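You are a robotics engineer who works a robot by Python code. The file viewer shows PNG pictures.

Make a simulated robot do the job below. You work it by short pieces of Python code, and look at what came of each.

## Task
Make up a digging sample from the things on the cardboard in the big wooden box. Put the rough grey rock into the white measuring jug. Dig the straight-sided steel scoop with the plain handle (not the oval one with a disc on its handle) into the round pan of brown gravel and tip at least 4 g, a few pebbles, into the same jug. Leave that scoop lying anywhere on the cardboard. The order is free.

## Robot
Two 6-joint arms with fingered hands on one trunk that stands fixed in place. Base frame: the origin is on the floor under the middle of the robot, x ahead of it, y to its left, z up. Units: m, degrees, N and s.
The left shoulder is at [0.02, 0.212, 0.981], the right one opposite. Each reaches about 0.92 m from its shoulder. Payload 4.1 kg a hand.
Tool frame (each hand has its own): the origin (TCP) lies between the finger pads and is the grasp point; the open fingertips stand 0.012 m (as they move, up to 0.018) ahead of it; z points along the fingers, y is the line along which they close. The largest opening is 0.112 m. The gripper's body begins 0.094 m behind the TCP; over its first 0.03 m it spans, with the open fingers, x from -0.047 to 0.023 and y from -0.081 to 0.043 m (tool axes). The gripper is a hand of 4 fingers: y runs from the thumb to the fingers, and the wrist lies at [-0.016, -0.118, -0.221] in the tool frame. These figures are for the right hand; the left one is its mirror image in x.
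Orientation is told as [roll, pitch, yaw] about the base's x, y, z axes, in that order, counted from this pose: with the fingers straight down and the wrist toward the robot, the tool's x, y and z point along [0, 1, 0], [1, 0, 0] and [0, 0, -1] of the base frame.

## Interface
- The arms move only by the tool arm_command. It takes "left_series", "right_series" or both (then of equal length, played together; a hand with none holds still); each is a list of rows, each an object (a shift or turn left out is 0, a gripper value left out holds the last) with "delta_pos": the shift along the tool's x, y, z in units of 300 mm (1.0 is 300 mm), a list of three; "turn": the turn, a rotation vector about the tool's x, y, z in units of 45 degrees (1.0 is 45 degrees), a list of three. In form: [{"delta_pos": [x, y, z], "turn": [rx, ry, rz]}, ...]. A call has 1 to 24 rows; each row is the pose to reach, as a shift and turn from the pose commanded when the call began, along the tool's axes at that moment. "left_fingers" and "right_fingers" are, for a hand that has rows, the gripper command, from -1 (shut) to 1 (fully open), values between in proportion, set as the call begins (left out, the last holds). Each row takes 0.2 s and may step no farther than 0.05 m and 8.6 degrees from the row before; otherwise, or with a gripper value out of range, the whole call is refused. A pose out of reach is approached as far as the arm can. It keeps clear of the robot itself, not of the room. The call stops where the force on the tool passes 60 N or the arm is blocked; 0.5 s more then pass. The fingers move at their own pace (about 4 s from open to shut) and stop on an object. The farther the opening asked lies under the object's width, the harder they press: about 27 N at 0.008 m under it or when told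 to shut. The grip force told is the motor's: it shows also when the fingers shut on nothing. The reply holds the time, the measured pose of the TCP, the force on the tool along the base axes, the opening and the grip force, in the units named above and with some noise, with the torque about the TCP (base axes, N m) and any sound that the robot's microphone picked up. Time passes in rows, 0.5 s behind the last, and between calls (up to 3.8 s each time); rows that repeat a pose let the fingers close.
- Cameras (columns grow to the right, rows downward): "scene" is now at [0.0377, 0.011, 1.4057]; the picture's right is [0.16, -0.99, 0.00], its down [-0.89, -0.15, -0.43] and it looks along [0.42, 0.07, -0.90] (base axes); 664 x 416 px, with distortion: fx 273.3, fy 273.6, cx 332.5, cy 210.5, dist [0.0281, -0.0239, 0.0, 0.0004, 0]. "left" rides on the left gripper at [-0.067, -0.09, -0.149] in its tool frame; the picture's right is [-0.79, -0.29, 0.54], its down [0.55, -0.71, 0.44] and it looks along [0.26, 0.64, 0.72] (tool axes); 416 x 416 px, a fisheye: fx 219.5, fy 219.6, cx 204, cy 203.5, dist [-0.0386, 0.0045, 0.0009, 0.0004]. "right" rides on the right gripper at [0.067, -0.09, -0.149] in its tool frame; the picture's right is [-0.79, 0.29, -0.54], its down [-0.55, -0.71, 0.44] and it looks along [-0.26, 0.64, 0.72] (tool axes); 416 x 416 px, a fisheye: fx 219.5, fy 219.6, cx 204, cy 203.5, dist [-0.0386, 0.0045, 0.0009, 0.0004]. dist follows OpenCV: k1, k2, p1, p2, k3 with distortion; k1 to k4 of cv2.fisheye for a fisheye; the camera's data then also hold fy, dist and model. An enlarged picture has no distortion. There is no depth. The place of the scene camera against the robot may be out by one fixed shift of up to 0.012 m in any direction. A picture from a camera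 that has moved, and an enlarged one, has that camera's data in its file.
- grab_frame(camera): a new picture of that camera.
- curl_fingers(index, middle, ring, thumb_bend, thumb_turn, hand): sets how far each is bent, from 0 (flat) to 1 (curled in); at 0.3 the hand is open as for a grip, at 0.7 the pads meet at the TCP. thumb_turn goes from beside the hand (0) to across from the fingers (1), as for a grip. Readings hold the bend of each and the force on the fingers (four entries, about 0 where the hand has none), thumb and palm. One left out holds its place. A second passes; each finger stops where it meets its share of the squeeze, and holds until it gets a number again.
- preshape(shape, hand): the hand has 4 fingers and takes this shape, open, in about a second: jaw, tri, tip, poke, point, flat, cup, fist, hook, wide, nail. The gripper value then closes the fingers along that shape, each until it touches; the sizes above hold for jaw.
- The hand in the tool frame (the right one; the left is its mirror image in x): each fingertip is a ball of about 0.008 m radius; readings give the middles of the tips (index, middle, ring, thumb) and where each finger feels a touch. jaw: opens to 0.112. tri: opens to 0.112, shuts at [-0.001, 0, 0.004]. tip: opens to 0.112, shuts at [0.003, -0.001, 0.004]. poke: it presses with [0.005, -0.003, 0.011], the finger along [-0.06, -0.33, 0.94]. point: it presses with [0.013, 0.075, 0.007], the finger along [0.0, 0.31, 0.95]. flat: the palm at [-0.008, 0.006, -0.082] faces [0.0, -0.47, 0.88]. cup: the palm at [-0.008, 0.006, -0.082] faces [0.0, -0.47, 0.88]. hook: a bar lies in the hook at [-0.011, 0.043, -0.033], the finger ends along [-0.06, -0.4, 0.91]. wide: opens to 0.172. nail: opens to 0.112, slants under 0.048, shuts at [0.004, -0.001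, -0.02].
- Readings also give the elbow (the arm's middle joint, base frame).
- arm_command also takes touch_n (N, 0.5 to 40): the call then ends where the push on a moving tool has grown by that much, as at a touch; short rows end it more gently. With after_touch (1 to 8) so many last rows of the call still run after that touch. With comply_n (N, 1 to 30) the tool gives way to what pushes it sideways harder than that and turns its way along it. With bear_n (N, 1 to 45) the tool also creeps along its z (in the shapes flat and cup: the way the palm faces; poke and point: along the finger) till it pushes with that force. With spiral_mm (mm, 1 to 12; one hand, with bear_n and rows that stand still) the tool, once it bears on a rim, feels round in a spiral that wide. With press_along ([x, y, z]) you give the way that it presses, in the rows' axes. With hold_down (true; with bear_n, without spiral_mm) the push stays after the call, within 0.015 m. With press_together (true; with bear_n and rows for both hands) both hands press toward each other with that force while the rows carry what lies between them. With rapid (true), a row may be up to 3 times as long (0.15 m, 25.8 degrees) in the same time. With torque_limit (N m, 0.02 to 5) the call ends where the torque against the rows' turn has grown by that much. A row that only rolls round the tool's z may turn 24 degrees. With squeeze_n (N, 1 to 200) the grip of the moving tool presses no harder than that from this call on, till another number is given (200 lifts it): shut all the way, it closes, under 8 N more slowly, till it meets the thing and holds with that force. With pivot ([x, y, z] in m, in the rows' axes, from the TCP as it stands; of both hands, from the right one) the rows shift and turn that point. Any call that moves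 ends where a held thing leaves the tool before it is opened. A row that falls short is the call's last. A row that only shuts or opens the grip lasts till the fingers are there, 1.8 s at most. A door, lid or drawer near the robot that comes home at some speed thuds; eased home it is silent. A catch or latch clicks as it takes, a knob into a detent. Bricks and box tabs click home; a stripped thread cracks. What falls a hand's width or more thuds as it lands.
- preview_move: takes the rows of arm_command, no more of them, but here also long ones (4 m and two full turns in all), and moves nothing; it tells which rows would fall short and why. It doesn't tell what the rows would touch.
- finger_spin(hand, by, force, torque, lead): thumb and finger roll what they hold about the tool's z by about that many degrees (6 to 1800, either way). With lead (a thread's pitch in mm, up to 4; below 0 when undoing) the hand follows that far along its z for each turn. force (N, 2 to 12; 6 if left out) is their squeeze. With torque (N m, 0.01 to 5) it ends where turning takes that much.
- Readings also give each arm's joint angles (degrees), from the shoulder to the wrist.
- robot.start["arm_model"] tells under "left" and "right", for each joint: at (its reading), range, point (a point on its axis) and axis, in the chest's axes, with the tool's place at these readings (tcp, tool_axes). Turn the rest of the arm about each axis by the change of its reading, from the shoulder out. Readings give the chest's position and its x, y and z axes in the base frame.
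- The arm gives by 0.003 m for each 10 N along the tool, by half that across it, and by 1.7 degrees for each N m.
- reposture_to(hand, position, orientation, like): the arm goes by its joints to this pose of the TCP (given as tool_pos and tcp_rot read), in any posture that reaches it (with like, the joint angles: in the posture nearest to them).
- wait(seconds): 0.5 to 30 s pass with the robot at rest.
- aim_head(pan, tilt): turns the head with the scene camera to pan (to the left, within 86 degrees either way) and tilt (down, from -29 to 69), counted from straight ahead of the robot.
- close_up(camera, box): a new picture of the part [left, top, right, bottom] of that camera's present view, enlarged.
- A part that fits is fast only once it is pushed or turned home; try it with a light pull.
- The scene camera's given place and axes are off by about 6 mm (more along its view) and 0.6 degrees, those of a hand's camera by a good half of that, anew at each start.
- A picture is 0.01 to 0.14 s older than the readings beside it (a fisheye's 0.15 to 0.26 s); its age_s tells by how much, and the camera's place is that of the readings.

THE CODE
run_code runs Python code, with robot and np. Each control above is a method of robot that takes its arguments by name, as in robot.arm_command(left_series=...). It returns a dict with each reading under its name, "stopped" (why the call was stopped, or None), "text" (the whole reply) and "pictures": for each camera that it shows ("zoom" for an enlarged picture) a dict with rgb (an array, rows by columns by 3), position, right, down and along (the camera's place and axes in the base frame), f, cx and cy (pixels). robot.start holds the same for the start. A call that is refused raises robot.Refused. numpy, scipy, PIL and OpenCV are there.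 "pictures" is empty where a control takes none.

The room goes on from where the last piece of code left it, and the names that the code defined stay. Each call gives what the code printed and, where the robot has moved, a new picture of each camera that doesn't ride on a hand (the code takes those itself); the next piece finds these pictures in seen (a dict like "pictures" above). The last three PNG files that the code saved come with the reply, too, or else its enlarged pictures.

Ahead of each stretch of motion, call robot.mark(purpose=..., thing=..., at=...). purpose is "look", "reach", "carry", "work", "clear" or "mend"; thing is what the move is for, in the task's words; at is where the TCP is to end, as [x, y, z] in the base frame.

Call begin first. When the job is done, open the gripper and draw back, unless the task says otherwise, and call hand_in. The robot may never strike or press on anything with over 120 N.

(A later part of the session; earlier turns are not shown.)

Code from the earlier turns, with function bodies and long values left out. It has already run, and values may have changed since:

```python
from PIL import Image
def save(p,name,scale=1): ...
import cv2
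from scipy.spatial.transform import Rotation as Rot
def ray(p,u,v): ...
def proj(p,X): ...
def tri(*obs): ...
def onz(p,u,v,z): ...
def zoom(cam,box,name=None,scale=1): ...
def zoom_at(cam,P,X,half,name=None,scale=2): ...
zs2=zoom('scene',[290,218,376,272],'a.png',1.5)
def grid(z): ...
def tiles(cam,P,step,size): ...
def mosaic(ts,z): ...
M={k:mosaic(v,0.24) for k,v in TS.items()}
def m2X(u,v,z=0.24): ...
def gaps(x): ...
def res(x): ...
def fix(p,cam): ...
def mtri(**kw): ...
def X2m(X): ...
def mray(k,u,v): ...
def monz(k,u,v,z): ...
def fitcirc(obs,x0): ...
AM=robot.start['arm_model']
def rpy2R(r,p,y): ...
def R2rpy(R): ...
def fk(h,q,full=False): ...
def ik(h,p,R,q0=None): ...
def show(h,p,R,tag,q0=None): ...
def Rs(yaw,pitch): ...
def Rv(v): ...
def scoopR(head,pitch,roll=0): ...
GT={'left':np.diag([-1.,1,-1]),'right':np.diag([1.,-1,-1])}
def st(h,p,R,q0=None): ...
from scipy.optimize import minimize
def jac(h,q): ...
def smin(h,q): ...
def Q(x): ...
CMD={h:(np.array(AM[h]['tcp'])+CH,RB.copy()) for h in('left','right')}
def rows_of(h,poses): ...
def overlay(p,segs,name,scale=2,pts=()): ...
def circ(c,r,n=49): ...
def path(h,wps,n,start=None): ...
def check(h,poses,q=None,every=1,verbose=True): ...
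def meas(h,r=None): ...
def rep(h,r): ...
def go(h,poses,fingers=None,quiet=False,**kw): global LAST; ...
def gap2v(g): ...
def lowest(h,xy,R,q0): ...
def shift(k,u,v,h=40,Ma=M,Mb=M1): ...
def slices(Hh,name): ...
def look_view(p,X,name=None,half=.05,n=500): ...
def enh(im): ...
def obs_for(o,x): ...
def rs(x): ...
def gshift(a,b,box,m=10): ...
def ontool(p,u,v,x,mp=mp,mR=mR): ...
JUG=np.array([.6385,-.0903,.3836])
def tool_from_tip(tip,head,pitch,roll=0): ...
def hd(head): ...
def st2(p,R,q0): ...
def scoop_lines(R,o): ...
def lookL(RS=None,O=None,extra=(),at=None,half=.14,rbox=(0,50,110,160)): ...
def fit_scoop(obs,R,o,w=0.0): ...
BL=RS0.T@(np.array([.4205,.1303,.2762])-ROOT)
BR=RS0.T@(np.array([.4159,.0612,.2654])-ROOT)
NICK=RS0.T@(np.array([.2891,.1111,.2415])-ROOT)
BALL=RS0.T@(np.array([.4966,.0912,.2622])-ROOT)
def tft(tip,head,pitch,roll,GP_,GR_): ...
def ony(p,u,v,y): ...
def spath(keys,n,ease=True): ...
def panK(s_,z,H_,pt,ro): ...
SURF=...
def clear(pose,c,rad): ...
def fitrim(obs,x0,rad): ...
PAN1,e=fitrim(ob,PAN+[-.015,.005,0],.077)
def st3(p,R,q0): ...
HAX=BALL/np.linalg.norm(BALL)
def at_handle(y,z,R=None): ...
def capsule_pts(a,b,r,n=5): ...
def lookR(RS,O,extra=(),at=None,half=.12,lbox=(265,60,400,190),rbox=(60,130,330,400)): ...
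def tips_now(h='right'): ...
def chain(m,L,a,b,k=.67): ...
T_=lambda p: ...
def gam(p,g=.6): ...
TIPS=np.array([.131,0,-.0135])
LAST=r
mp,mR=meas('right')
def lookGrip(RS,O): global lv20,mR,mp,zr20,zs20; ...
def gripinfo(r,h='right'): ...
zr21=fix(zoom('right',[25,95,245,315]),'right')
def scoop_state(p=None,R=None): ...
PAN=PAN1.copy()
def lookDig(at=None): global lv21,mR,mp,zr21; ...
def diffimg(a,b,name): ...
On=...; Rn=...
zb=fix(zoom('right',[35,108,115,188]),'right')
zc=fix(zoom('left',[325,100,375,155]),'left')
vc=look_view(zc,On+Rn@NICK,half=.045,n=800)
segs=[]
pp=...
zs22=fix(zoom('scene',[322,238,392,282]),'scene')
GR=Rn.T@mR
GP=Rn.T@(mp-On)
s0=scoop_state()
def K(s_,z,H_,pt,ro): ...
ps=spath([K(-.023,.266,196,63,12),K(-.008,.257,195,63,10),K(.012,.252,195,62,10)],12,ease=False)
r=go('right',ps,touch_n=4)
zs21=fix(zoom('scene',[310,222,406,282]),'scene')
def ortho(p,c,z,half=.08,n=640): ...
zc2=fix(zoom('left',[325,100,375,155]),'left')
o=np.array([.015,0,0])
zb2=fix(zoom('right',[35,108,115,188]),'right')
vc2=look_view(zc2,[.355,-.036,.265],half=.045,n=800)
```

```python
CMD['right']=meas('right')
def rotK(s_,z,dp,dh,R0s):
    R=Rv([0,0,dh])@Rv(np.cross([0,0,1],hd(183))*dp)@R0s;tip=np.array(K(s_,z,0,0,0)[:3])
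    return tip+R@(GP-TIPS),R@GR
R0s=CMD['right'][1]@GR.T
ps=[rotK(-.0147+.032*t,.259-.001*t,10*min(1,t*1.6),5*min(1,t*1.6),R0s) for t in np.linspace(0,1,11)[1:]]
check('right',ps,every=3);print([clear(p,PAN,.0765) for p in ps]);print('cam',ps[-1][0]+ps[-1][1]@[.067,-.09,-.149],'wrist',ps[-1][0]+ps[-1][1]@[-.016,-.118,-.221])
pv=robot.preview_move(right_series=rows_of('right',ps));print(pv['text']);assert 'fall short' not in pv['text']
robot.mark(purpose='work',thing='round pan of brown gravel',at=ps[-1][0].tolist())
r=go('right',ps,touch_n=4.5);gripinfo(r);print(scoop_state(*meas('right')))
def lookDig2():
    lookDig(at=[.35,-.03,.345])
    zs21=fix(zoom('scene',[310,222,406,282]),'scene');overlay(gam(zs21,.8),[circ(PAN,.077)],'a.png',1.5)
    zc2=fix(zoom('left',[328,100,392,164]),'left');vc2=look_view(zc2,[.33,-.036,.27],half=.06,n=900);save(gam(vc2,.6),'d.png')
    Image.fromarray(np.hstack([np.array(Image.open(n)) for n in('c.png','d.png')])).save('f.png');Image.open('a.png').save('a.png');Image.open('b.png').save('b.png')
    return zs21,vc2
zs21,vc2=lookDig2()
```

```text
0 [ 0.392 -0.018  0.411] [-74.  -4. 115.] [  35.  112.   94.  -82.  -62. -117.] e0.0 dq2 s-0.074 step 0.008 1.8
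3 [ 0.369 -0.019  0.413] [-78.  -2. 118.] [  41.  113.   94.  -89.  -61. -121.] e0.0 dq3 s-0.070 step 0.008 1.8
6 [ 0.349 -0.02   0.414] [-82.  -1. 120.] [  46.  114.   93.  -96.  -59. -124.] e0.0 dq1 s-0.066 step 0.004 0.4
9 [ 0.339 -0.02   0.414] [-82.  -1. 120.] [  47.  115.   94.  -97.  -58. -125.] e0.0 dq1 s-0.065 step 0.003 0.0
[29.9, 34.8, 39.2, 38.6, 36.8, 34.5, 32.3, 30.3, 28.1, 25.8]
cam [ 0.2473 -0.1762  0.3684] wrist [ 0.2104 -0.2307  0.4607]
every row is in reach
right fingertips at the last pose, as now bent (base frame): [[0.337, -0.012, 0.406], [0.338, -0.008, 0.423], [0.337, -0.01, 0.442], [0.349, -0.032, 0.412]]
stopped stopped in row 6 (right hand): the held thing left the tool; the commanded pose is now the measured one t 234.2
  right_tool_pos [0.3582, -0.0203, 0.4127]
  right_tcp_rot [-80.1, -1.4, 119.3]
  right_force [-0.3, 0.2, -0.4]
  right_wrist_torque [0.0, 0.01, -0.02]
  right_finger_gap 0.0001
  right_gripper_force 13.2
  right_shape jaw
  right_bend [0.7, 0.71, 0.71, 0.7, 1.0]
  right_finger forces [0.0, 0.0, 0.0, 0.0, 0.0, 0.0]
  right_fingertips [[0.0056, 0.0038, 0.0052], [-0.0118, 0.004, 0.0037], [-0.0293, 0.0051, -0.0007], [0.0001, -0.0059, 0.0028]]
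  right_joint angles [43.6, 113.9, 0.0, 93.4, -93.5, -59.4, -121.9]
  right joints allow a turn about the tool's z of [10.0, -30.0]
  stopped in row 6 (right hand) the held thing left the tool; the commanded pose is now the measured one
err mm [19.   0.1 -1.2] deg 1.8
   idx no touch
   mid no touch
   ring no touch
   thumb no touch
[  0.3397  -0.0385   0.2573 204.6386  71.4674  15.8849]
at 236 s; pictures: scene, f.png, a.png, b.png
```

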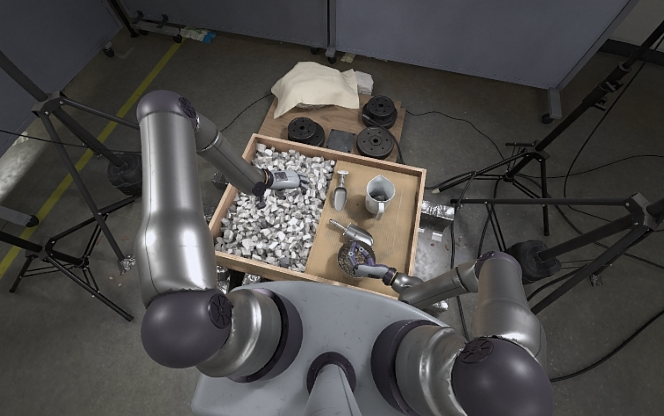

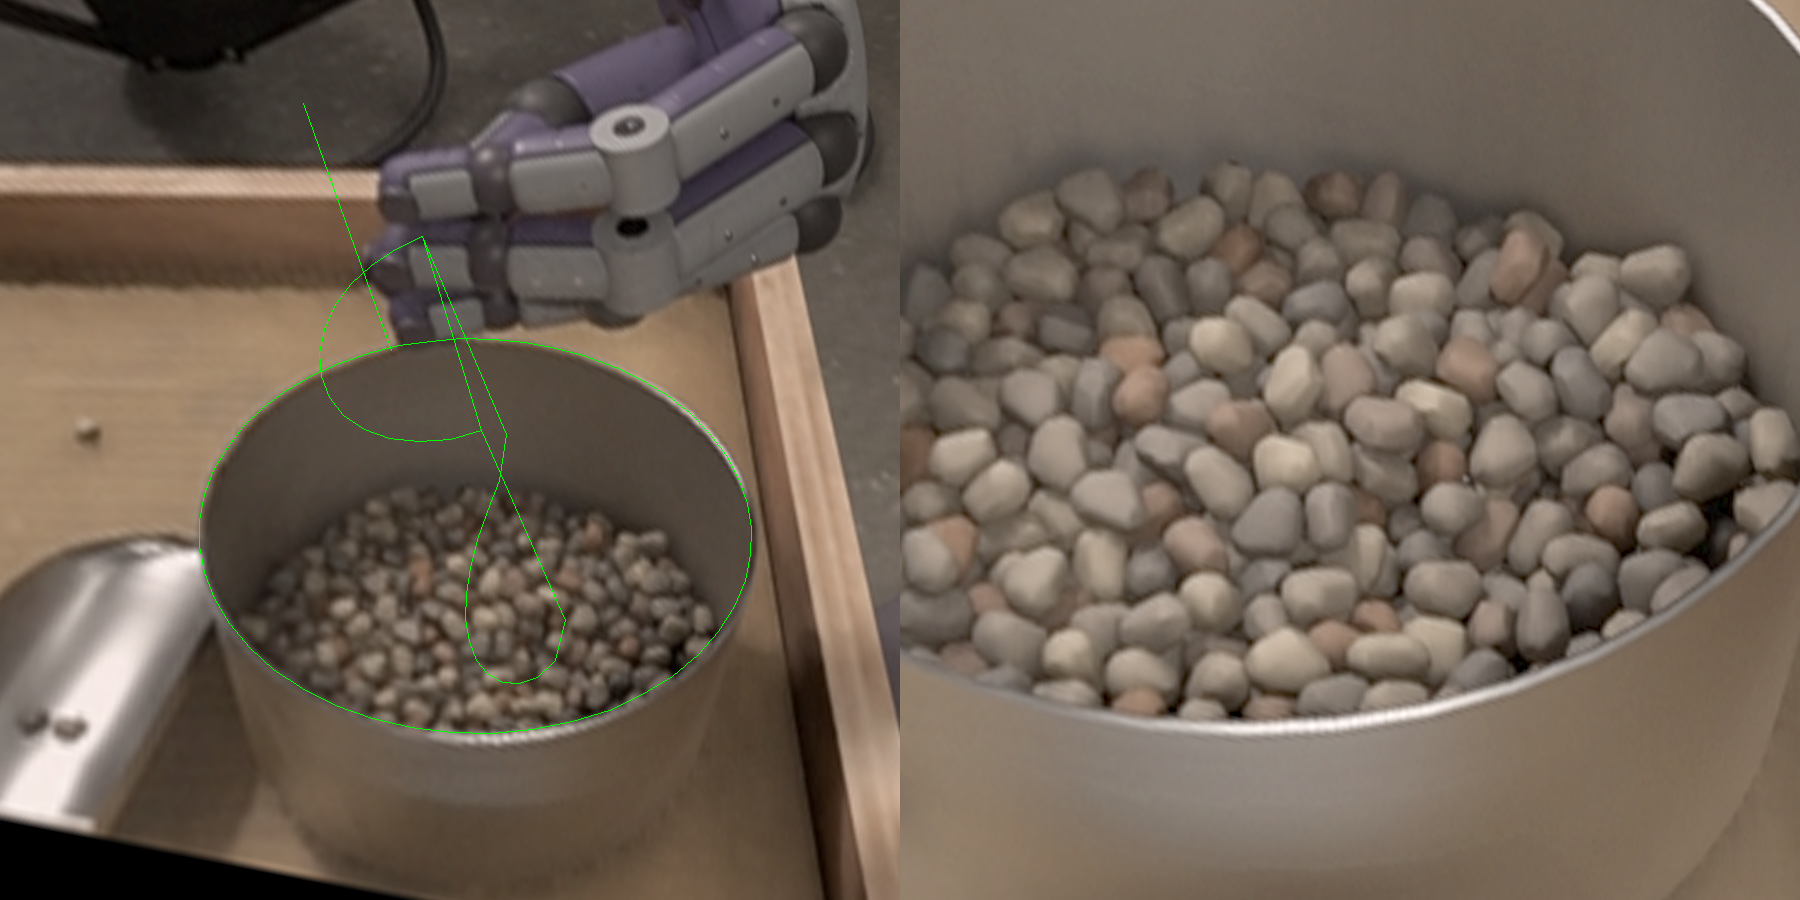

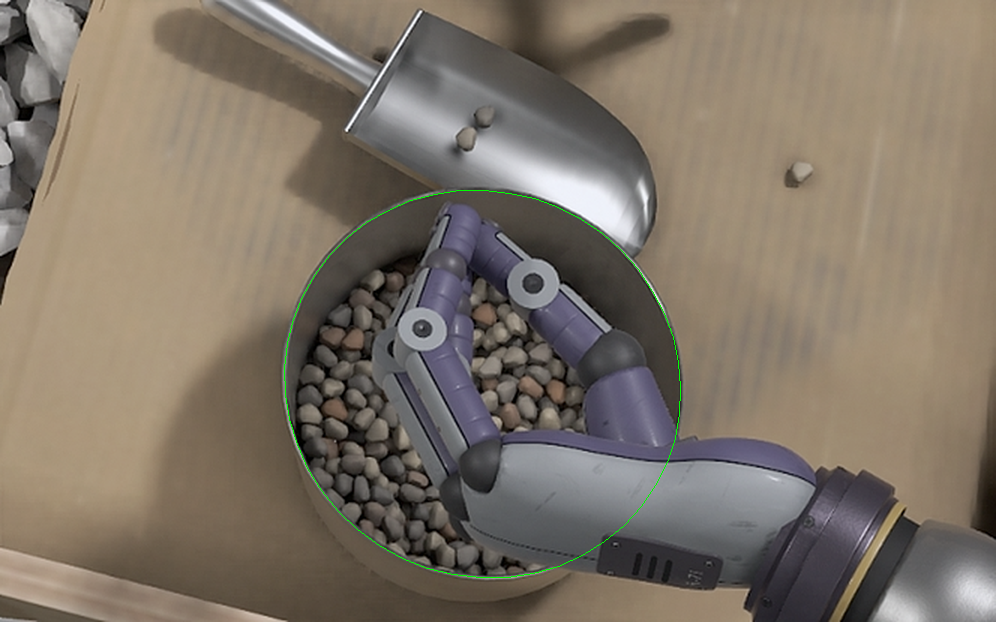

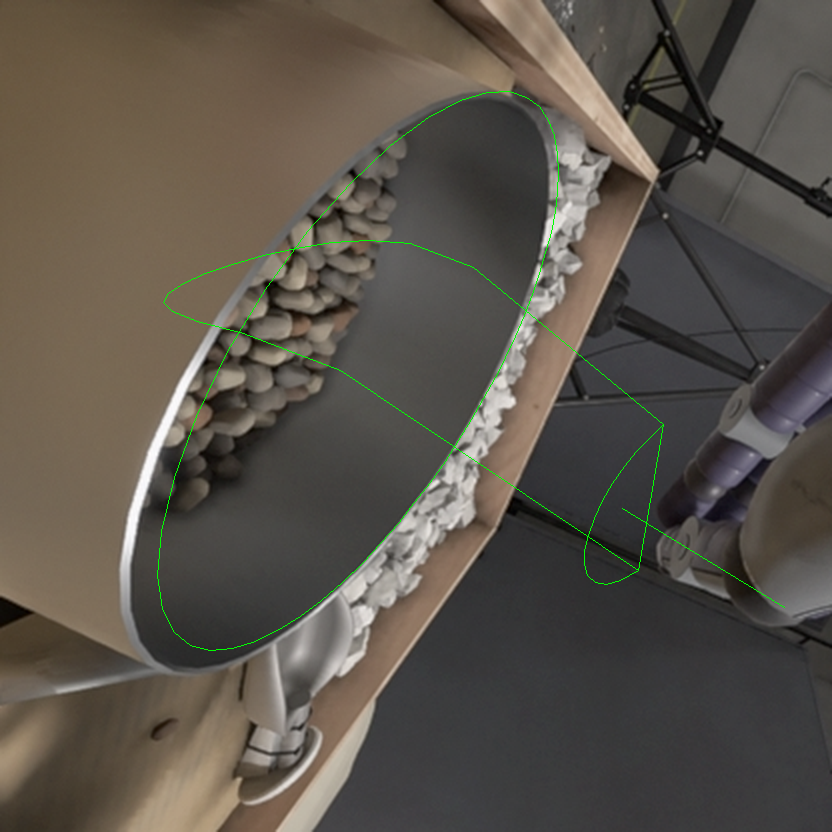

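```python
print(r['text'][-400:])
S3=robot.grab_frame(camera='scene')['pictures']['scene']
TS2=tiles('scene',S3,55,70);M2={'scene':mosaic(TS2,.24)};Image.fromarray(M2['scene']).save('m_scene.png')
for n,(u,v) in dict(stones=(300,400),oval=(645,200),jug=(860,260)).items(): print(n,shift('scene',u,v,Ma=M,Mb=M2))
zl22=fix(zoom('left',[215,95,385,265]),'left');lv22=look_view(zl22,[.48,0,.25],half=.2,n=1100);save(lv22,'c.png')
zs23=fix(zoom('scene',[312,204,408,264]),'scene');save(zs23,'a.png',1.5)
```

```text
joint angles: [43.6, 113.9, 0.0, 93.4, -93.5, -59.4, -121.9]
right_elbow: [0.2541, -0.3609, 0.7297]
right joints allow a turn about the tool's z of: [10.0, -30.0]
chest position: [0.0002, -0.0003, 0.9812]
chest axes: [[1.0, 0.0, 0.0], [0.0, 1.0, 0.0], [0.0, 0.0, 1.0]]
head pan, tilt: [9.3, 64.8]
stopped in row 6 (right hand): the held thing left the tool; the commanded pose is now the measured one
stones (np.float64(0.0), np.float64(0.0), 1.0)
oval (np.float64(-0.8), np.float64(-7.2), 0.99)
jug (np.float64(0.8), np.float64(-12.8), 0.96)
at 242 s; pictures: m_scene.png, c.png, a.png
```

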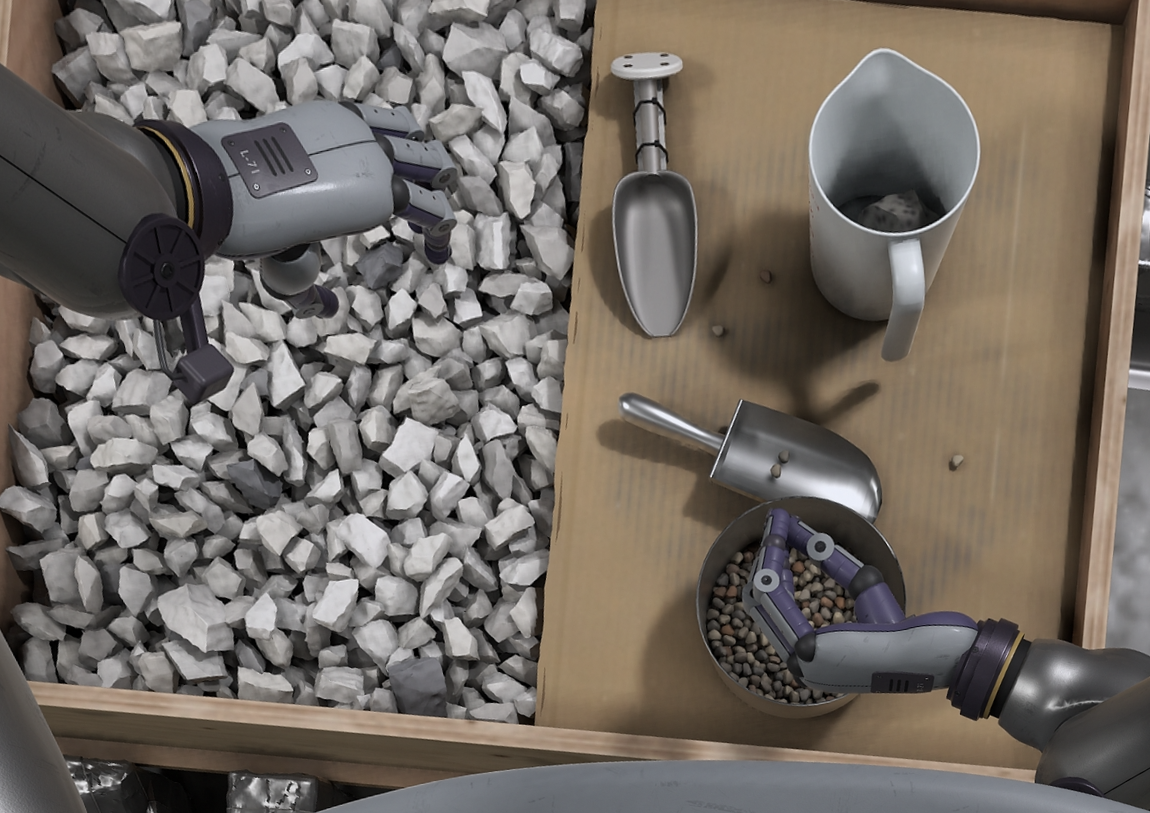

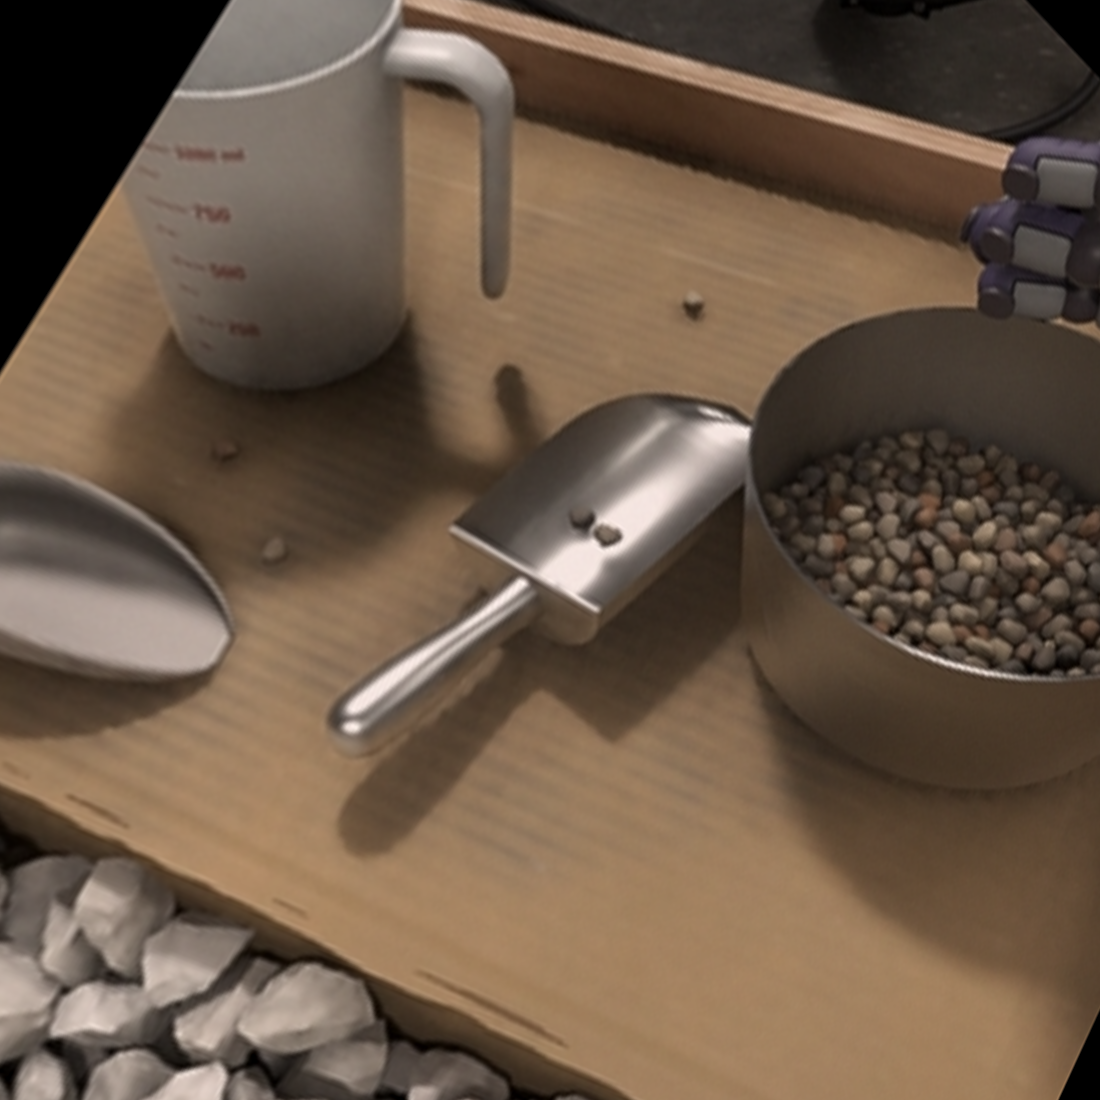

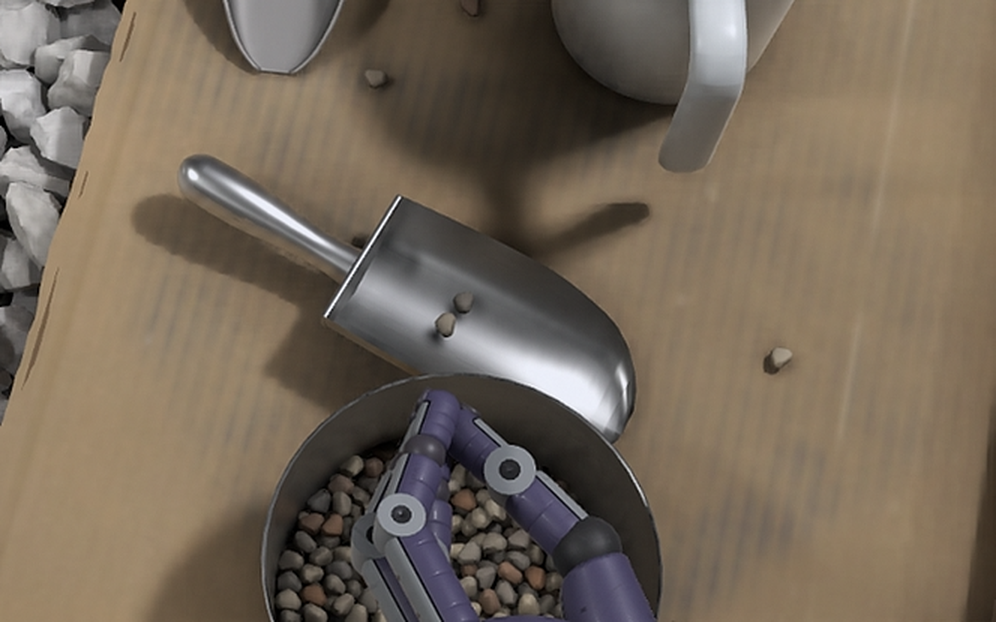

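```python
Rn,On,e=fit_scoop([(zs23,BR,(400/1.5,196/1.5)),(zs23,BL,(326/1.5,317/1.5)),(zs23,BALL,(202/1.5,178/1.5)),(lv22,BR,(451,529)),(lv22,BL,(599,612)),(lv22,BALL,(358,726))],scoopR(248,0,0),np.array([.48,.025,.256]),.3)
print(e,On,Rot.from_matrix(Rn).as_euler('ZYX',degrees=True),'nick',On+Rn@NICK,'ball',On+Rn@BALL)
RS4,ROOT4=Rn,On;H4=Rot.from_matrix(Rn).as_euler('ZYX',degrees=True)[0]
for al in(0,4,8,12):
    print('left grasp',al,*[st2(On+Rn@(HAX*.023)+[0,0,.004],scoopR(H4,al,be)@GT['left'],Q([5,110,60,10,-25,-50])) for be in(-10,-5,0,5,10)])
GRv=Rv([0,7,0])@GT['left'];GPv=np.array([-.072,-.008,-.062])
q0=Q([10,105,85,0,-50,0])
for roll in(-25,0,20):
  print('right reverse roll',roll,'cols 240..330')
  for s_,z,pt in((-.025,.25,78),(0,.25,60),(.044,.256,28),(.03,.34,25)):
    print(pt,*[st3(*tft([*(PAN1+hd(H_)*s_)[:2],z],H_,pt,roll,GPv,GRv),q0) for H_ in(240,260,280,300,315,330)])
  for pt,z in((25,.41),(60,.385),(85,.375),(105,.375)):
    print(' jug',pt,*[st3(*tft([*(JUG-hd(H_)*.015)[:2],z],H_,pt,roll,GPv,GRv),Q([0,100,50,0,-25,10])) for H_ in(240,260,280,300,315,330)])
```

```text
[0.9 0.8 0.7 0.9 0.8 0.7] [0.4794 0.025  0.2519] [-110.1943    2.1887  -10.1004] nick [ 0.4318 -0.0955  0.2328] ball [0.5069 0.098  0.2614]
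left grasp 0                        x22                        x20                        x22                        x26                        x31
left grasp 4                        x24                        x23                        x25                        x29                        x34
left grasp 8                        x27                        x27                        x29                        x32                        x38
left grasp 12                        x31                        x31                        x33                        x37                        x42
right reverse roll -25 cols 240..330
78                        x20                         x6                         x4                        x13                        x22                        x34
60                         x7     116 89 -54 -60 48 0.08     114 86 -81 -45 56 0.06    115 77 -123 -39 81 0.04   117 64 -151 -48 100 0.05                        x15
28                        x17                        x12                         x4     117 84 -41 -23 22 0.05     116 86 -55 -16 19 0.04      115 88 -82 -7 27 0.01
25      109 81 16 -35 41 0.07       109 88 0 -37 38 0.10     108 95 -14 -36 30 0.10    107 100 -25 -31 19 0.08     106 103 -33 -24 9 0.07     105 104 -40 -16 0 0.05
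 jug 25                        x43                        x28                         x6   107 39 -159 -38 139 0.03     105 37 16 48 -39 -0.04     102 43 11 52 -51 -0.05
 jug 60     105 51 -57 -37 94 0.04    109 40 -99 -45 119 0.02                        x12                        x31                        x47                        x63
 jug 85     110 50 -66 -67 97 0.04                        x14                        x47                        x83                       x112                       x141
 jug 105                        x17                        x45                        x85                       x130                       x167                       x204
right reverse roll 0 cols 240..330
78                        x59                        x36                        x16                         x6                         x8                        x15
60                        x49                        x34                        x13     117 89 -80 -51 36 0.06    115 84 -109 -42 53 0.05    116 72 -142 -45 77 0.05
28                        x58                        x55                        x46                        x31                        x15     117 90 -64 -28 -5 0.05
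25                         x5                         x4                         x1     115 103 -17 -66 6 0.08    112 107 -31 -56 -8 0.09   109 109 -43 -41 -18 0.08
 jug 25                        x48                         x4     105 58 -21 -20 30 0.05     100 76 -51 -27 35 0.05      97 81 -78 -27 41 0.04     96 78 -118 -29 59 0.03
 jug 60      107 52 -6 -46 57 0.08     103 64 -37 -49 66 0.07     102 65 -70 -49 78 0.05    105 51 -109 -56 99 0.04                         x5                        x25
 jug 85     109 61 -27 -76 76 0.08     108 58 -57 -70 87 0.06                         x2                        x33                        x60                        x90
 jug 105                         x2                        x10                        x36                        x74                       x106                       x140
right reverse roll 20 cols 240..330
78                        x90                        x70                        x44                        x21                        x12                        x10
60                        x80                        x73                        x52                        x27                        x10                         x3
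28                        x96                        x94                        x87                        x69                        x49                        x28
25                        x45                        x46                        x46                        x33                        x11   114 106 -60 -51 -25 0.07
 jug 25                        x66                        x21      112 57 -5 -44 15 0.09     105 77 -34 -51 16 0.09     101 83 -59 -48 17 0.07      99 82 -90 -43 28 0.05
 jug 60                         x1      109 58 -9 -61 51 0.09     104 70 -39 -63 55 0.08     102 71 -72 -59 64 0.06    104 61 -100 -61 80 0.05   116 26 -126 -78 104 0.00
 jug 85       115 51 1 -78 69 0.07     110 63 -27 -78 74 0.08     108 60 -57 -73 84 0.06                         x0                        x23                        x50
 jug 105                         x3     116 53 -36 -87 94 0.06                         x5                        x33                        x61                        x92
at 242 s; pictures: none, as the robot has not moved
```

```python
for tag,(pz,pl,tp,tr),prs in(('air',(zb,vc,[.4132,-.0145,.4256],[-71.4,-2.9,113.3]),[((200,450),(495,350)),((255,435),(505,410)),((220,355),(580,405))]),('bed',(zb2,vc2 if 0 else look_view(zc2,[.355,-.036,.265],half=.045,n=800),[.3995,-.0185,.4098],[-72.3,-4.3,114.4]),[((187,465),(465,358)),((292,467),(470,412)),((272,375),(540,440))])):
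    RS=rpy2R(*tr)@GR.T;O=np.array(tp)-RS@GP
    for a,b in prs:
        X,e=tri((pz,a[0]/2,a[1]/2),(pl,*b));print(tag,X,RS.T@(X-O),e)
def lowest_pt(h,xy,pt,tilt,yawrng=None):
    best=None
    for q5 in(-80,-10,60):
        def f(x): p,R=fk(h,Q(x));return p+R@pt
        cons=[{'type':'eq','fun':lambda x:(f(x)[:2]-xy)*1000},{'type':'ineq','fun':lambda x:(-fk(h,Q(x))[1][2,2]-np.cos(np.radians(tilt)))*1000}]
        s=minimize(lambda x:f(x)[2]*1000,[5,117,55,q5,-15,-40-q5],constraints=cons,bounds=[(-60,90),(0,117.5),(2,140),(-164,164),(-115,-5),(-172,172)],method='SLSQP')
        if s.success and(best is None or s.fun<best.fun): best=s
    return None if best is None else (round(best.fun),np.round(R2rpy(fk(h,Q(best.x))[1])).tolist())
for xy in([.487,.047],[.504,.09],[.455,.05],[.585,.026],[.628,-.013],[.50,.022]):
    print(xy,'L tip',lowest_pt('left',np.array(xy),np.array([0,0,.004]),15),'L finger',lowest_pt('left',np.array(xy),np.array([.011,.064,.004]),30))
print('R',lowest_pt('right',np.array([.481,-.165]),np.array([0,0,.004]),8))
```

```text
air [ 0.3611 -0.0412  0.2788] [ 0.1328  0.0043 -0.004 ] [0.5, 0.5]
air [ 0.3605 -0.0335  0.2775] [ 0.1332 -0.0034 -0.0041] [1.0, 1.0]
air [ 0.352  -0.0355  0.2763] [ 0.1383 -0.0023  0.003 ] [1.0, 1.0]
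bed [ 0.348  -0.0433  0.2639] [ 0.1315  0.0059 -0.0026] [0.7, 0.7]
bed [ 0.3484 -0.0334  0.2663] [ 0.1281 -0.0037 -0.0024] [1.2, 1.2]
bed [ 0.34   -0.0317  0.2629] [ 0.1345 -0.0066  0.0035] [0.6, 0.6]
[0.487, 0.047] L tip (268, [14.0, 5.0, -83.0]) L finger (233, [-21.0, 21.0, -24.0])
[0.504, 0.09] L tip (262, [14.0, 5.0, -75.0]) L finger (227, [-21.0, 22.0, -16.0])
[0.455, 0.05] L tip (257, [14.0, 6.0, -91.0]) L finger (224, [-21.0, 22.0, -30.0])
[0.585, 0.026] L tip (319, [15.0, -2.0, -62.0]) L finger (278, [-24.0, 19.0, -8.0])
[0.628, -0.013] L tip (360, [13.0, -8.0, -54.0]) L finger (314, [-26.0, 15.0, -5.0])
[0.5, 0.022] L tip (281, [15.0, 4.0, -82.0]) L finger (244, [-22.0, 21.0, -23.0])
R (238, [-7.0, 3.0, 55.0])
at 242 s; pictures: none, as the robot has not moved
```

```python
for xy in([.457,.103],[.445,.115],[.46,.125]):
  for H_ in(255,270,285):
    print(xy,H_,*[st2(np.array([*xy,.257]),scoopR(H_,al,be)@GT['left'],Q([5,110,60,10,-25,-50])) for al,be in((3,-8),(3,0),(3,8))])
GRl=Rv([0,3,0])@GT['left'];GPl=np.array([-.023,0,.005])
for roll in(-10,0,12):
  print('left dig roll',roll,'cols 140..200')
  for s_,z,pt in((-.025,.255,62),(.015,.253,58),(.03,.26,35),(.03,.34,10)):
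    print(pt,*[st2(*tft([*(PAN1+hd(H_)*s_)[:2],z],H_,pt,roll,GPl,GRl),Q([0,105,85,-30,-50,-90])) for H_ in(125,140,155,170,185,200)])
  print('left pour roll',roll,'cols 170..260')
  for pt,z in((10,.40),(30,.39),(50,.385),(70,.385),(85,.385),(100,.385)):
    print(pt,*[st2(*tft([*(JUG-hd(H_)*.02)[:2],z],H_,pt,roll,GPl,GRl),Q([-10,105,50,20,-45,-100])) for H_ in(170,185,200,215,230,245,260)])
```

```text
[0.457, 0.103] 255                         x3                         x7                        x17
[0.457, 0.103] 270                         x8                        x16                        x28
[0.457, 0.103] 285                        x14                        x24                        x38
[0.445, 0.115] 255     117 57 20 -27 -49 0.05                         x3                        x13
[0.445, 0.115] 270                         x3                        x12                        x25
[0.445, 0.115] 285                        x10                        x21                        x35
[0.46, 0.125] 255     117 53 22 -23 -52 0.04                         x1                        x11
[0.46, 0.125] 270                         x3                        x10                        x22
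[0.46, 0.125] 285                         x9                        x19                        x32
left dig roll -10 cols 140..200
62   112 89 -72 -50 -109 0.07   113 92 -52 -62 -115 0.09   116 93 -34 -75 -114 0.09                        x10                        x24                        x33
58   110 94 -71 -47 -112 0.07   112 97 -50 -60 -118 0.08   116 98 -33 -75 -116 0.08                        x10                        x26                        x35
35    108 86 -62 -28 -89 0.05    109 87 -41 -36 -94 0.07    110 88 -24 -44 -94 0.10    111 88 -10 -51 -91 0.10      113 87 3 -56 -86 0.10     114 84 17 -59 -80 0.09
10    111 57 -162 -27 26 0.04    107 67 -141 -15 17 0.01    104 78 -68 -10 -36 0.02    103 78 -33 -12 -56 0.04    101 80 -10 -17 -67 0.05      101 83 4 -24 -69 0.06
left pour roll -10 cols 170..260
10                       x140                       x122                        x99                        x73                        x44                        x35                         x3
30                        x71                        x56                        x40                        x48                        x28                        x16                        x12
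50                         x2                         x8                         x5                         x6                        x14                        x25                        x38
70    107 58 -19 -49 -94 0.09     110 51 5 -49 -104 0.08    114 37 30 -47 -117 0.05                        x10                        x31                        x53                        x77
85   113 62 -22 -71 -104 0.09     117 52 1 -70 -108 0.08                        x15                        x35                        x58                        x85                       x113
100                        x17                        x33                        x50                        x71                        x95                       x123                       x154
left dig roll 0 cols 140..200
62    112 79 -99 -47 -88 0.05   112 87 -73 -53 -104 0.07   114 92 -53 -65 -111 0.09   117 93 -36 -79 -111 0.08                        x13                        x30
58    110 85 -99 -42 -89 0.05   110 93 -71 -50 -107 0.07   113 96 -52 -64 -113 0.09   117 97 -34 -79 -111 0.08                        x16                        x34
35   111 75 -107 -29 -54 0.03    109 83 -71 -32 -76 0.05    109 87 -47 -41 -85 0.07    110 90 -30 -50 -87 0.10    111 91 -15 -60 -84 0.10      114 90 0 -68 -78 0.10
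10    117 39 -161 -46 24 0.03    111 55 -147 -31 19 0.03    105 73 -107 -19 -8 0.02    102 81 -61 -20 -39 0.04    101 86 -34 -27 -52 0.06    100 90 -17 -35 -57 0.09
left pour roll 0 cols 170..260
10                       x141                       x118                        x91                        x59                        x25                        x14    104 32 97 -21 -124 0.03
30                        x76                        x54                        x31                        x10                         x7    109 20 93 -29 -141 0.02    108 25 90 -42 -125 0.03
50                        x10    111 34 -35 -19 -61 0.03     110 32 13 -18 -97 0.03    110 29 46 -25 -121 0.03    112 23 66 -35 -132 0.03                         x3                        x16
70    106 58 -40 -50 -84 0.07    107 59 -13 -53 -94 0.10    110 51 10 -53 -102 0.08    115 37 34 -52 -115 0.05                        x12                        x33                        x56
85    111 63 -39 -70 -99 0.08   114 60 -15 -73 -104 0.09                         x2                        x20                        x41                        x65                        x92
100                         x9                        x20                        x37                        x55                        x77                       x103                       x132
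left dig roll 12 cols 140..200
62                         x2   114 74 -104 -51 -79 0.05    113 84 -79 -56 -97 0.07   114 90 -59 -67 -107 0.08   117 93 -41 -82 -109 0.08                        x19
58   115 62 -132 -53 -58 0.05   112 80 -104 -47 -81 0.05    111 90 -77 -53 -99 0.07   114 95 -57 -66 -109 0.08                         x2                        x25
35                         x6   114 66 -117 -39 -39 0.04    110 79 -82 -39 -64 0.05    110 86 -57 -47 -77 0.07    111 91 -39 -59 -82 0.09    114 93 -23 -72 -80 0.09
10                        x22                         x6     111 56 -131 -37 9 0.03    105 76 -91 -30 -20 0.04    102 86 -58 -35 -41 0.06    101 93 -37 -45 -51 0.09
left pour roll 12 cols 170..260
10                       x147                       x120                        x87                        x50                        x10     107 32 32 -10 -70 0.01     102 50 39 -30 -63 0.04
30                        x88                        x61                        x30                         x0     107 35 25 -17 -83 0.02     104 43 43 -32 -88 0.04     105 45 58 -44 -89 0.05
50                        x29                         x2    107 46 -25 -32 -66 0.06      106 48 5 -37 -84 0.06     107 46 29 -43 -95 0.06    110 38 51 -49 -105 0.05    115 24 70 -57 -117 0.04
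70    110 48 -68 -52 -65 0.04    107 60 -37 -55 -83 0.08    108 60 -12 -59 -92 0.10     111 54 11 -60 -99 0.08    115 40 34 -59 -110 0.06                        x13                        x35
85    111 57 -62 -66 -88 0.06   111 64 -35 -71 -100 0.09   114 60 -11 -74 -104 0.09                         x5                        x22                        x44                        x69
100                         x5                         x7                        x21                        x38                        x57                        x80                       x106
at 242 s; pictures: none, as the robot has not moved
```

```python
import inspect
p=robot.grab_frame(camera='scene')['pictures']['scene']
from PIL import Image
Image.fromarray(p['rgb']).resize((1328,832),Image.LANCZOS).save('s.png')
p=robot.grab_frame(camera='left')['pictures']['left']
Image.fromarray(p['rgb']).resize((832,832),Image.LANCZOS).save('l.png')
p=robot.grab_frame(camera='right')['pictures']['right']
Image.fromarray(p['rgb']).resize((832,832),Image.LANCZOS).save('r.png')
```

```text
at 247 s; pictures: s.png, l.png, r.png
```

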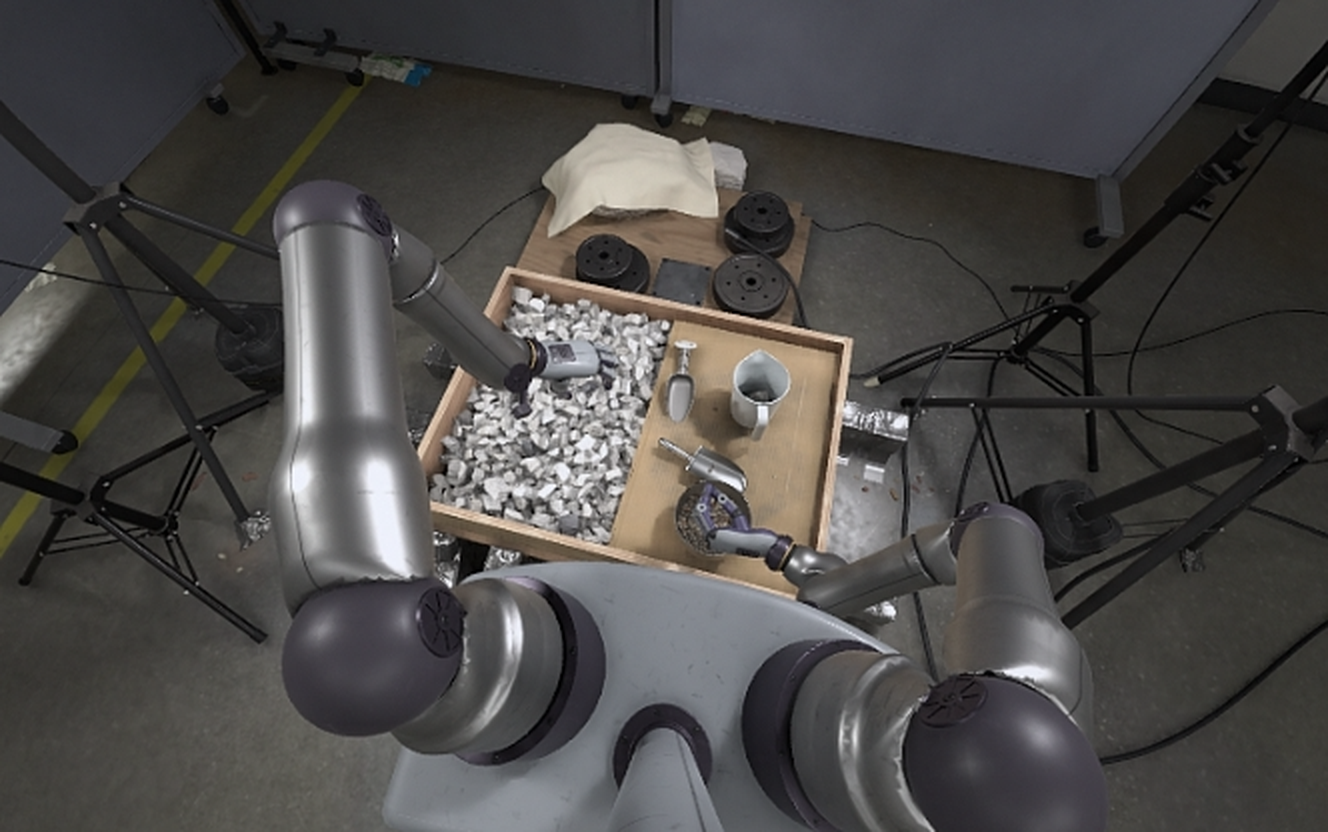

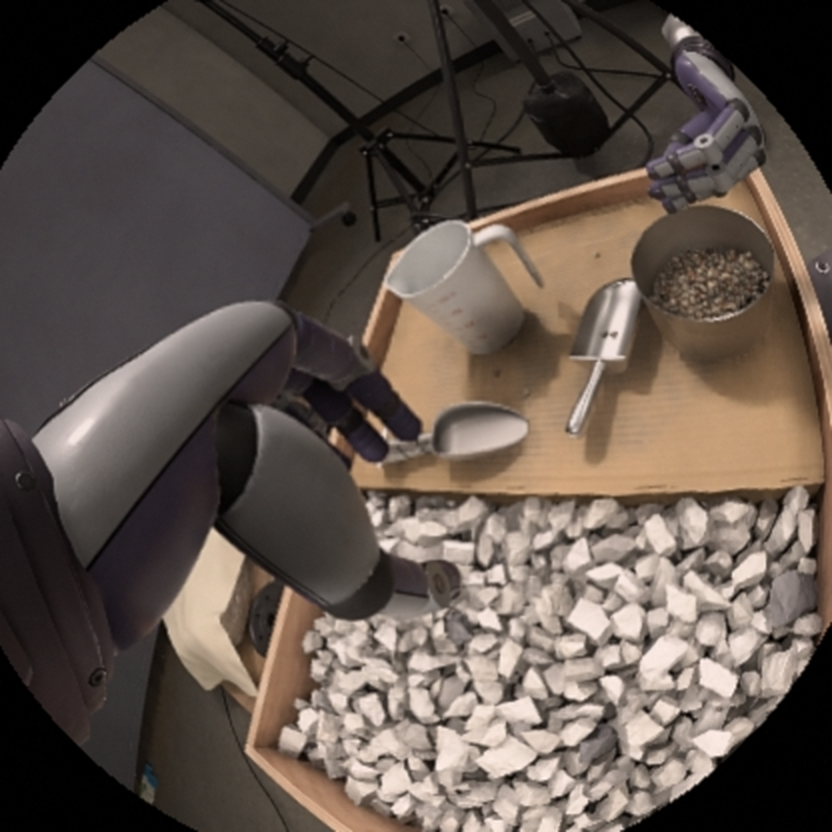

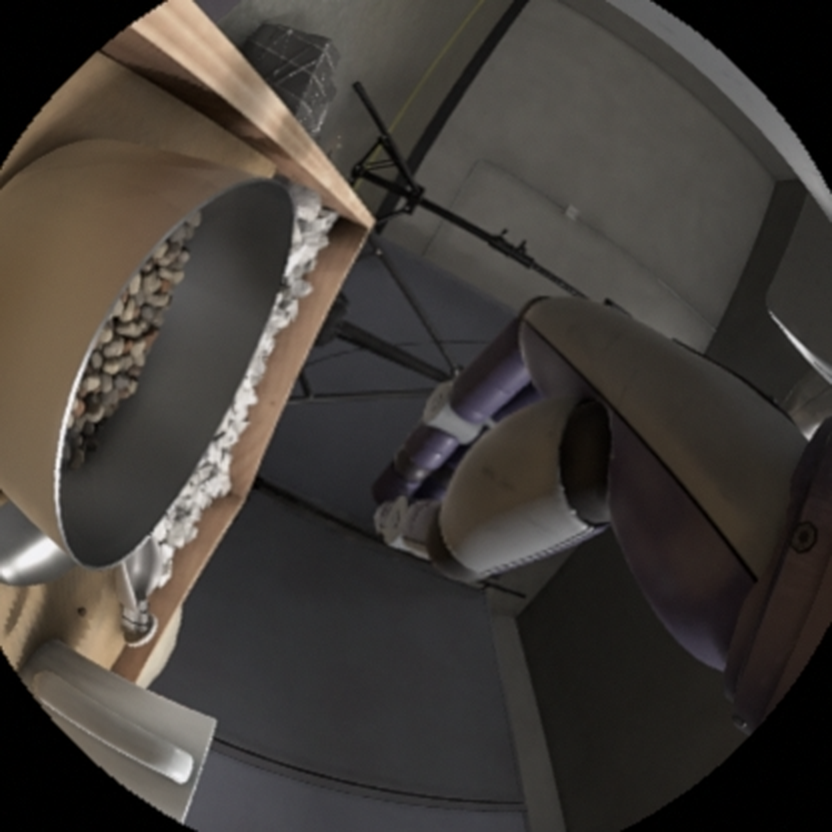

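```python
import time
print(GT['left'],GP,ROOT4,HAX,BALL,SURF.shape,np.round(AM['left']['range']))
print(np.round(LAST['left_joint angles'],1))
QL=np.array(LAST['left_joint angles'],float)
def minz(h,xy,R,q0,lo=.2,hi=.33):
    # lowest TCP z that is reachable with this orientation
    q,e=ik(h,np.array([*xy,hi]),R,q0)
    if e>.3: return hi
    for i in range(7):
        m=(lo+hi)/2;q2,e=ik(h,np.array([*xy,m]),R,q)
        if e>.3 or q2[1]>117.5: lo=m
        else: hi=m;q=q2
    return hi
t=time.time()
for H in (250,235,220,205,190):
    print('heading',H,' cols x=',[.44,.46,.48,.50,.52])
    for y in (.05,.09,.13,.17):
        row=[]
        for x in (.44,.46,.48,.50,.52):
            z=minz('left',(x,y),scoopR(H,6,-8)@GT['left'],QL)
            root=np.array([x,y,.254])+hd(H)*.023
            P=SURF@scoopR(H,0,0).T+root
            cl=(np.hypot(*(P[:,:2]-PAN[:2]).T)-.069).min()
            row.append('%3d(%3d)'%(z*1000,cl*1000))
        print('  y',y,' '.join(row))
print(time.time()-t)
```

```text
[[-1.  0.  0.]
 [ 0.  1.  0.]
 [ 0.  0. -1.]] [-0.0241 -0.0013  0.0142] [0.4794 0.025  0.2519] [-0.9966 -0.0072  0.0826] [-0.0783 -0.0006  0.0065] (410, 3) [[-129.  129.]
 [ -84.  118.]
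 [   0.    0.]
 [   2.  147.]
 [-164.  164.]
 [-115.  115.]
 [-172.  172.]]
[ 25.2  72.4   0.  107.9 -55.3 -29.  -34.3]
heading 250  cols x= [0.44, 0.46, 0.48, 0.5, 0.52]
  y 0.05 281(-41) 283(-21) 287( -2) 292( 16) 299( 35)
  y 0.09 267(-46) 269(-26) 274( -7) 280( 12) 287( 32)
  y 0.13 252(-26) 256(-10) 261(  5) 268( 23) 276( 42)
  y 0.17 240(  5) 244( 17) 250( 30) 258( 45) 267( 61)
heading 235  cols x= [0.44, 0.46, 0.48, 0.5, 0.52]
  y 0.05 274(-67) 277(-52) 282(-33) 288(-14) 296(  5)
  y 0.09 259(-63) 262(-47) 269(-29) 276(-11) 299(  7)
  y 0.13 246(-29) 250(-19) 256( -6) 265(  8) 281( 24)
  y 0.17 234(  7) 239( 14) 246( 24) 254( 36) 265( 49)
heading 220  cols x= [0.44, 0.46, 0.48, 0.5, 0.52]
  y 0.05 268(-66) 272(-67) 277(-57) 285(-37) 296(-17)
  y 0.09 253(-55) 258(-48) 263(-35) 272(-21) 280( -4)
  y 0.13 241(-16) 246(-11) 252( -3) 259(  6) 269( 20)
  y 0.17 230( 23) 235( 26) 242( 32) 250( 40) 259( 51)
heading 205  cols x= [0.44, 0.46, 0.48, 0.5, 0.52]
  y 0.05 262(-67) 268(-66) 274(-58) 280(-42) 288(-25)
  y 0.09 249(-28) 254(-29) 260(-24) 268(-14) 277( -1)
  y 0.13 237( 11) 243( 10) 250( 13) 258( 20) 270( 29)
  y 0.17 228( 50) 234( 50) 242( 52) 253( 57) 269( 64)
heading 190  cols x= [0.44, 0.46, 0.48, 0.5, 0.52]
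  y 0.05 259(-37) 266(-39) 273(-37) 285(-28) 303(-16)
  y 0.09 247(  2) 254(  0) 263(  2) 279(  6) 296( 15)
  y 0.13 237( 42) 246( 40) 260( 41) 276( 45) 292( 51)
  y 0.17 233( 81) 245( 80) 259( 81) 274( 84) 291( 89)
9.508384227752686
at 247 s; pictures: none, as the robot has not moved
```

```python
PT=np.array([-.013,.0725,-.0006])  # ball centre of left index in 'point'
C0=ROOT4+RS4@np.array([.016,-.010,0]);print(C0)
for tilt in(5,10,15,20,30):
    print(tilt,lowest_pt('left',C0[:2],PT,tilt),lowest_pt('left',np.array([.505,.008]),PT,tilt),lowest_pt('left',np.array([.595,.016]),PT,tilt))
zl=fix(zoom('left',[265,125,345,225]),'left');overlay(zl,scoop_lines(RS4,ROOT4),'a.png',2,pts=[C0])
ps=fix(robot.grab_frame(camera='scene')['pictures']['scene'],'scene');u,v=proj(ps,ROOT4)[0];print(u,v)
zs=fix(zoom('scene',[int(u-45),int(v-40),int(u+45),int(v+40)]),'scene');overlay(zs,scoop_lines(RS4,ROOT4),'b.png',2,pts=[C0])
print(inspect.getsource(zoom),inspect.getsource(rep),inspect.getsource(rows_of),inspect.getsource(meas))
```

```text
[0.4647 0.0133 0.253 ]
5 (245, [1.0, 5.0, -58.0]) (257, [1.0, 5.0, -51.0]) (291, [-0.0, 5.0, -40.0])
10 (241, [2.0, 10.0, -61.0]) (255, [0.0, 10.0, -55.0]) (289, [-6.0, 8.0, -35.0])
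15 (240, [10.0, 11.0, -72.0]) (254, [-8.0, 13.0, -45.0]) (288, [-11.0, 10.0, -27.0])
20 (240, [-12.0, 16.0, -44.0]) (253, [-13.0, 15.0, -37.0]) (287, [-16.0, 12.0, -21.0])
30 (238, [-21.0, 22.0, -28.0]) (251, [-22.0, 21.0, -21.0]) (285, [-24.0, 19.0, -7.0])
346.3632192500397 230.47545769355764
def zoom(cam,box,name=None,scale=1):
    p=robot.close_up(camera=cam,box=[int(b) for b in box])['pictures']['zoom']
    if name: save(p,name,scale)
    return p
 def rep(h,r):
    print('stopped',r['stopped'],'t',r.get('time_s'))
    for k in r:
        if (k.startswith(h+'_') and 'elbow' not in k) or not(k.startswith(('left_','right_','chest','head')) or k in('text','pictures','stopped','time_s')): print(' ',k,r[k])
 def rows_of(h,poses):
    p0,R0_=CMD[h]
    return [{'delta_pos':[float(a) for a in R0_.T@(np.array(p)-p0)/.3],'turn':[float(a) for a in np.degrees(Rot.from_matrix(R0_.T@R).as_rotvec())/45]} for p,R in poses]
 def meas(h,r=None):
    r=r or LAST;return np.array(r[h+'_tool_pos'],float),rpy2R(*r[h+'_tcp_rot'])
at 251 s; pictures: a.png, b.png
```

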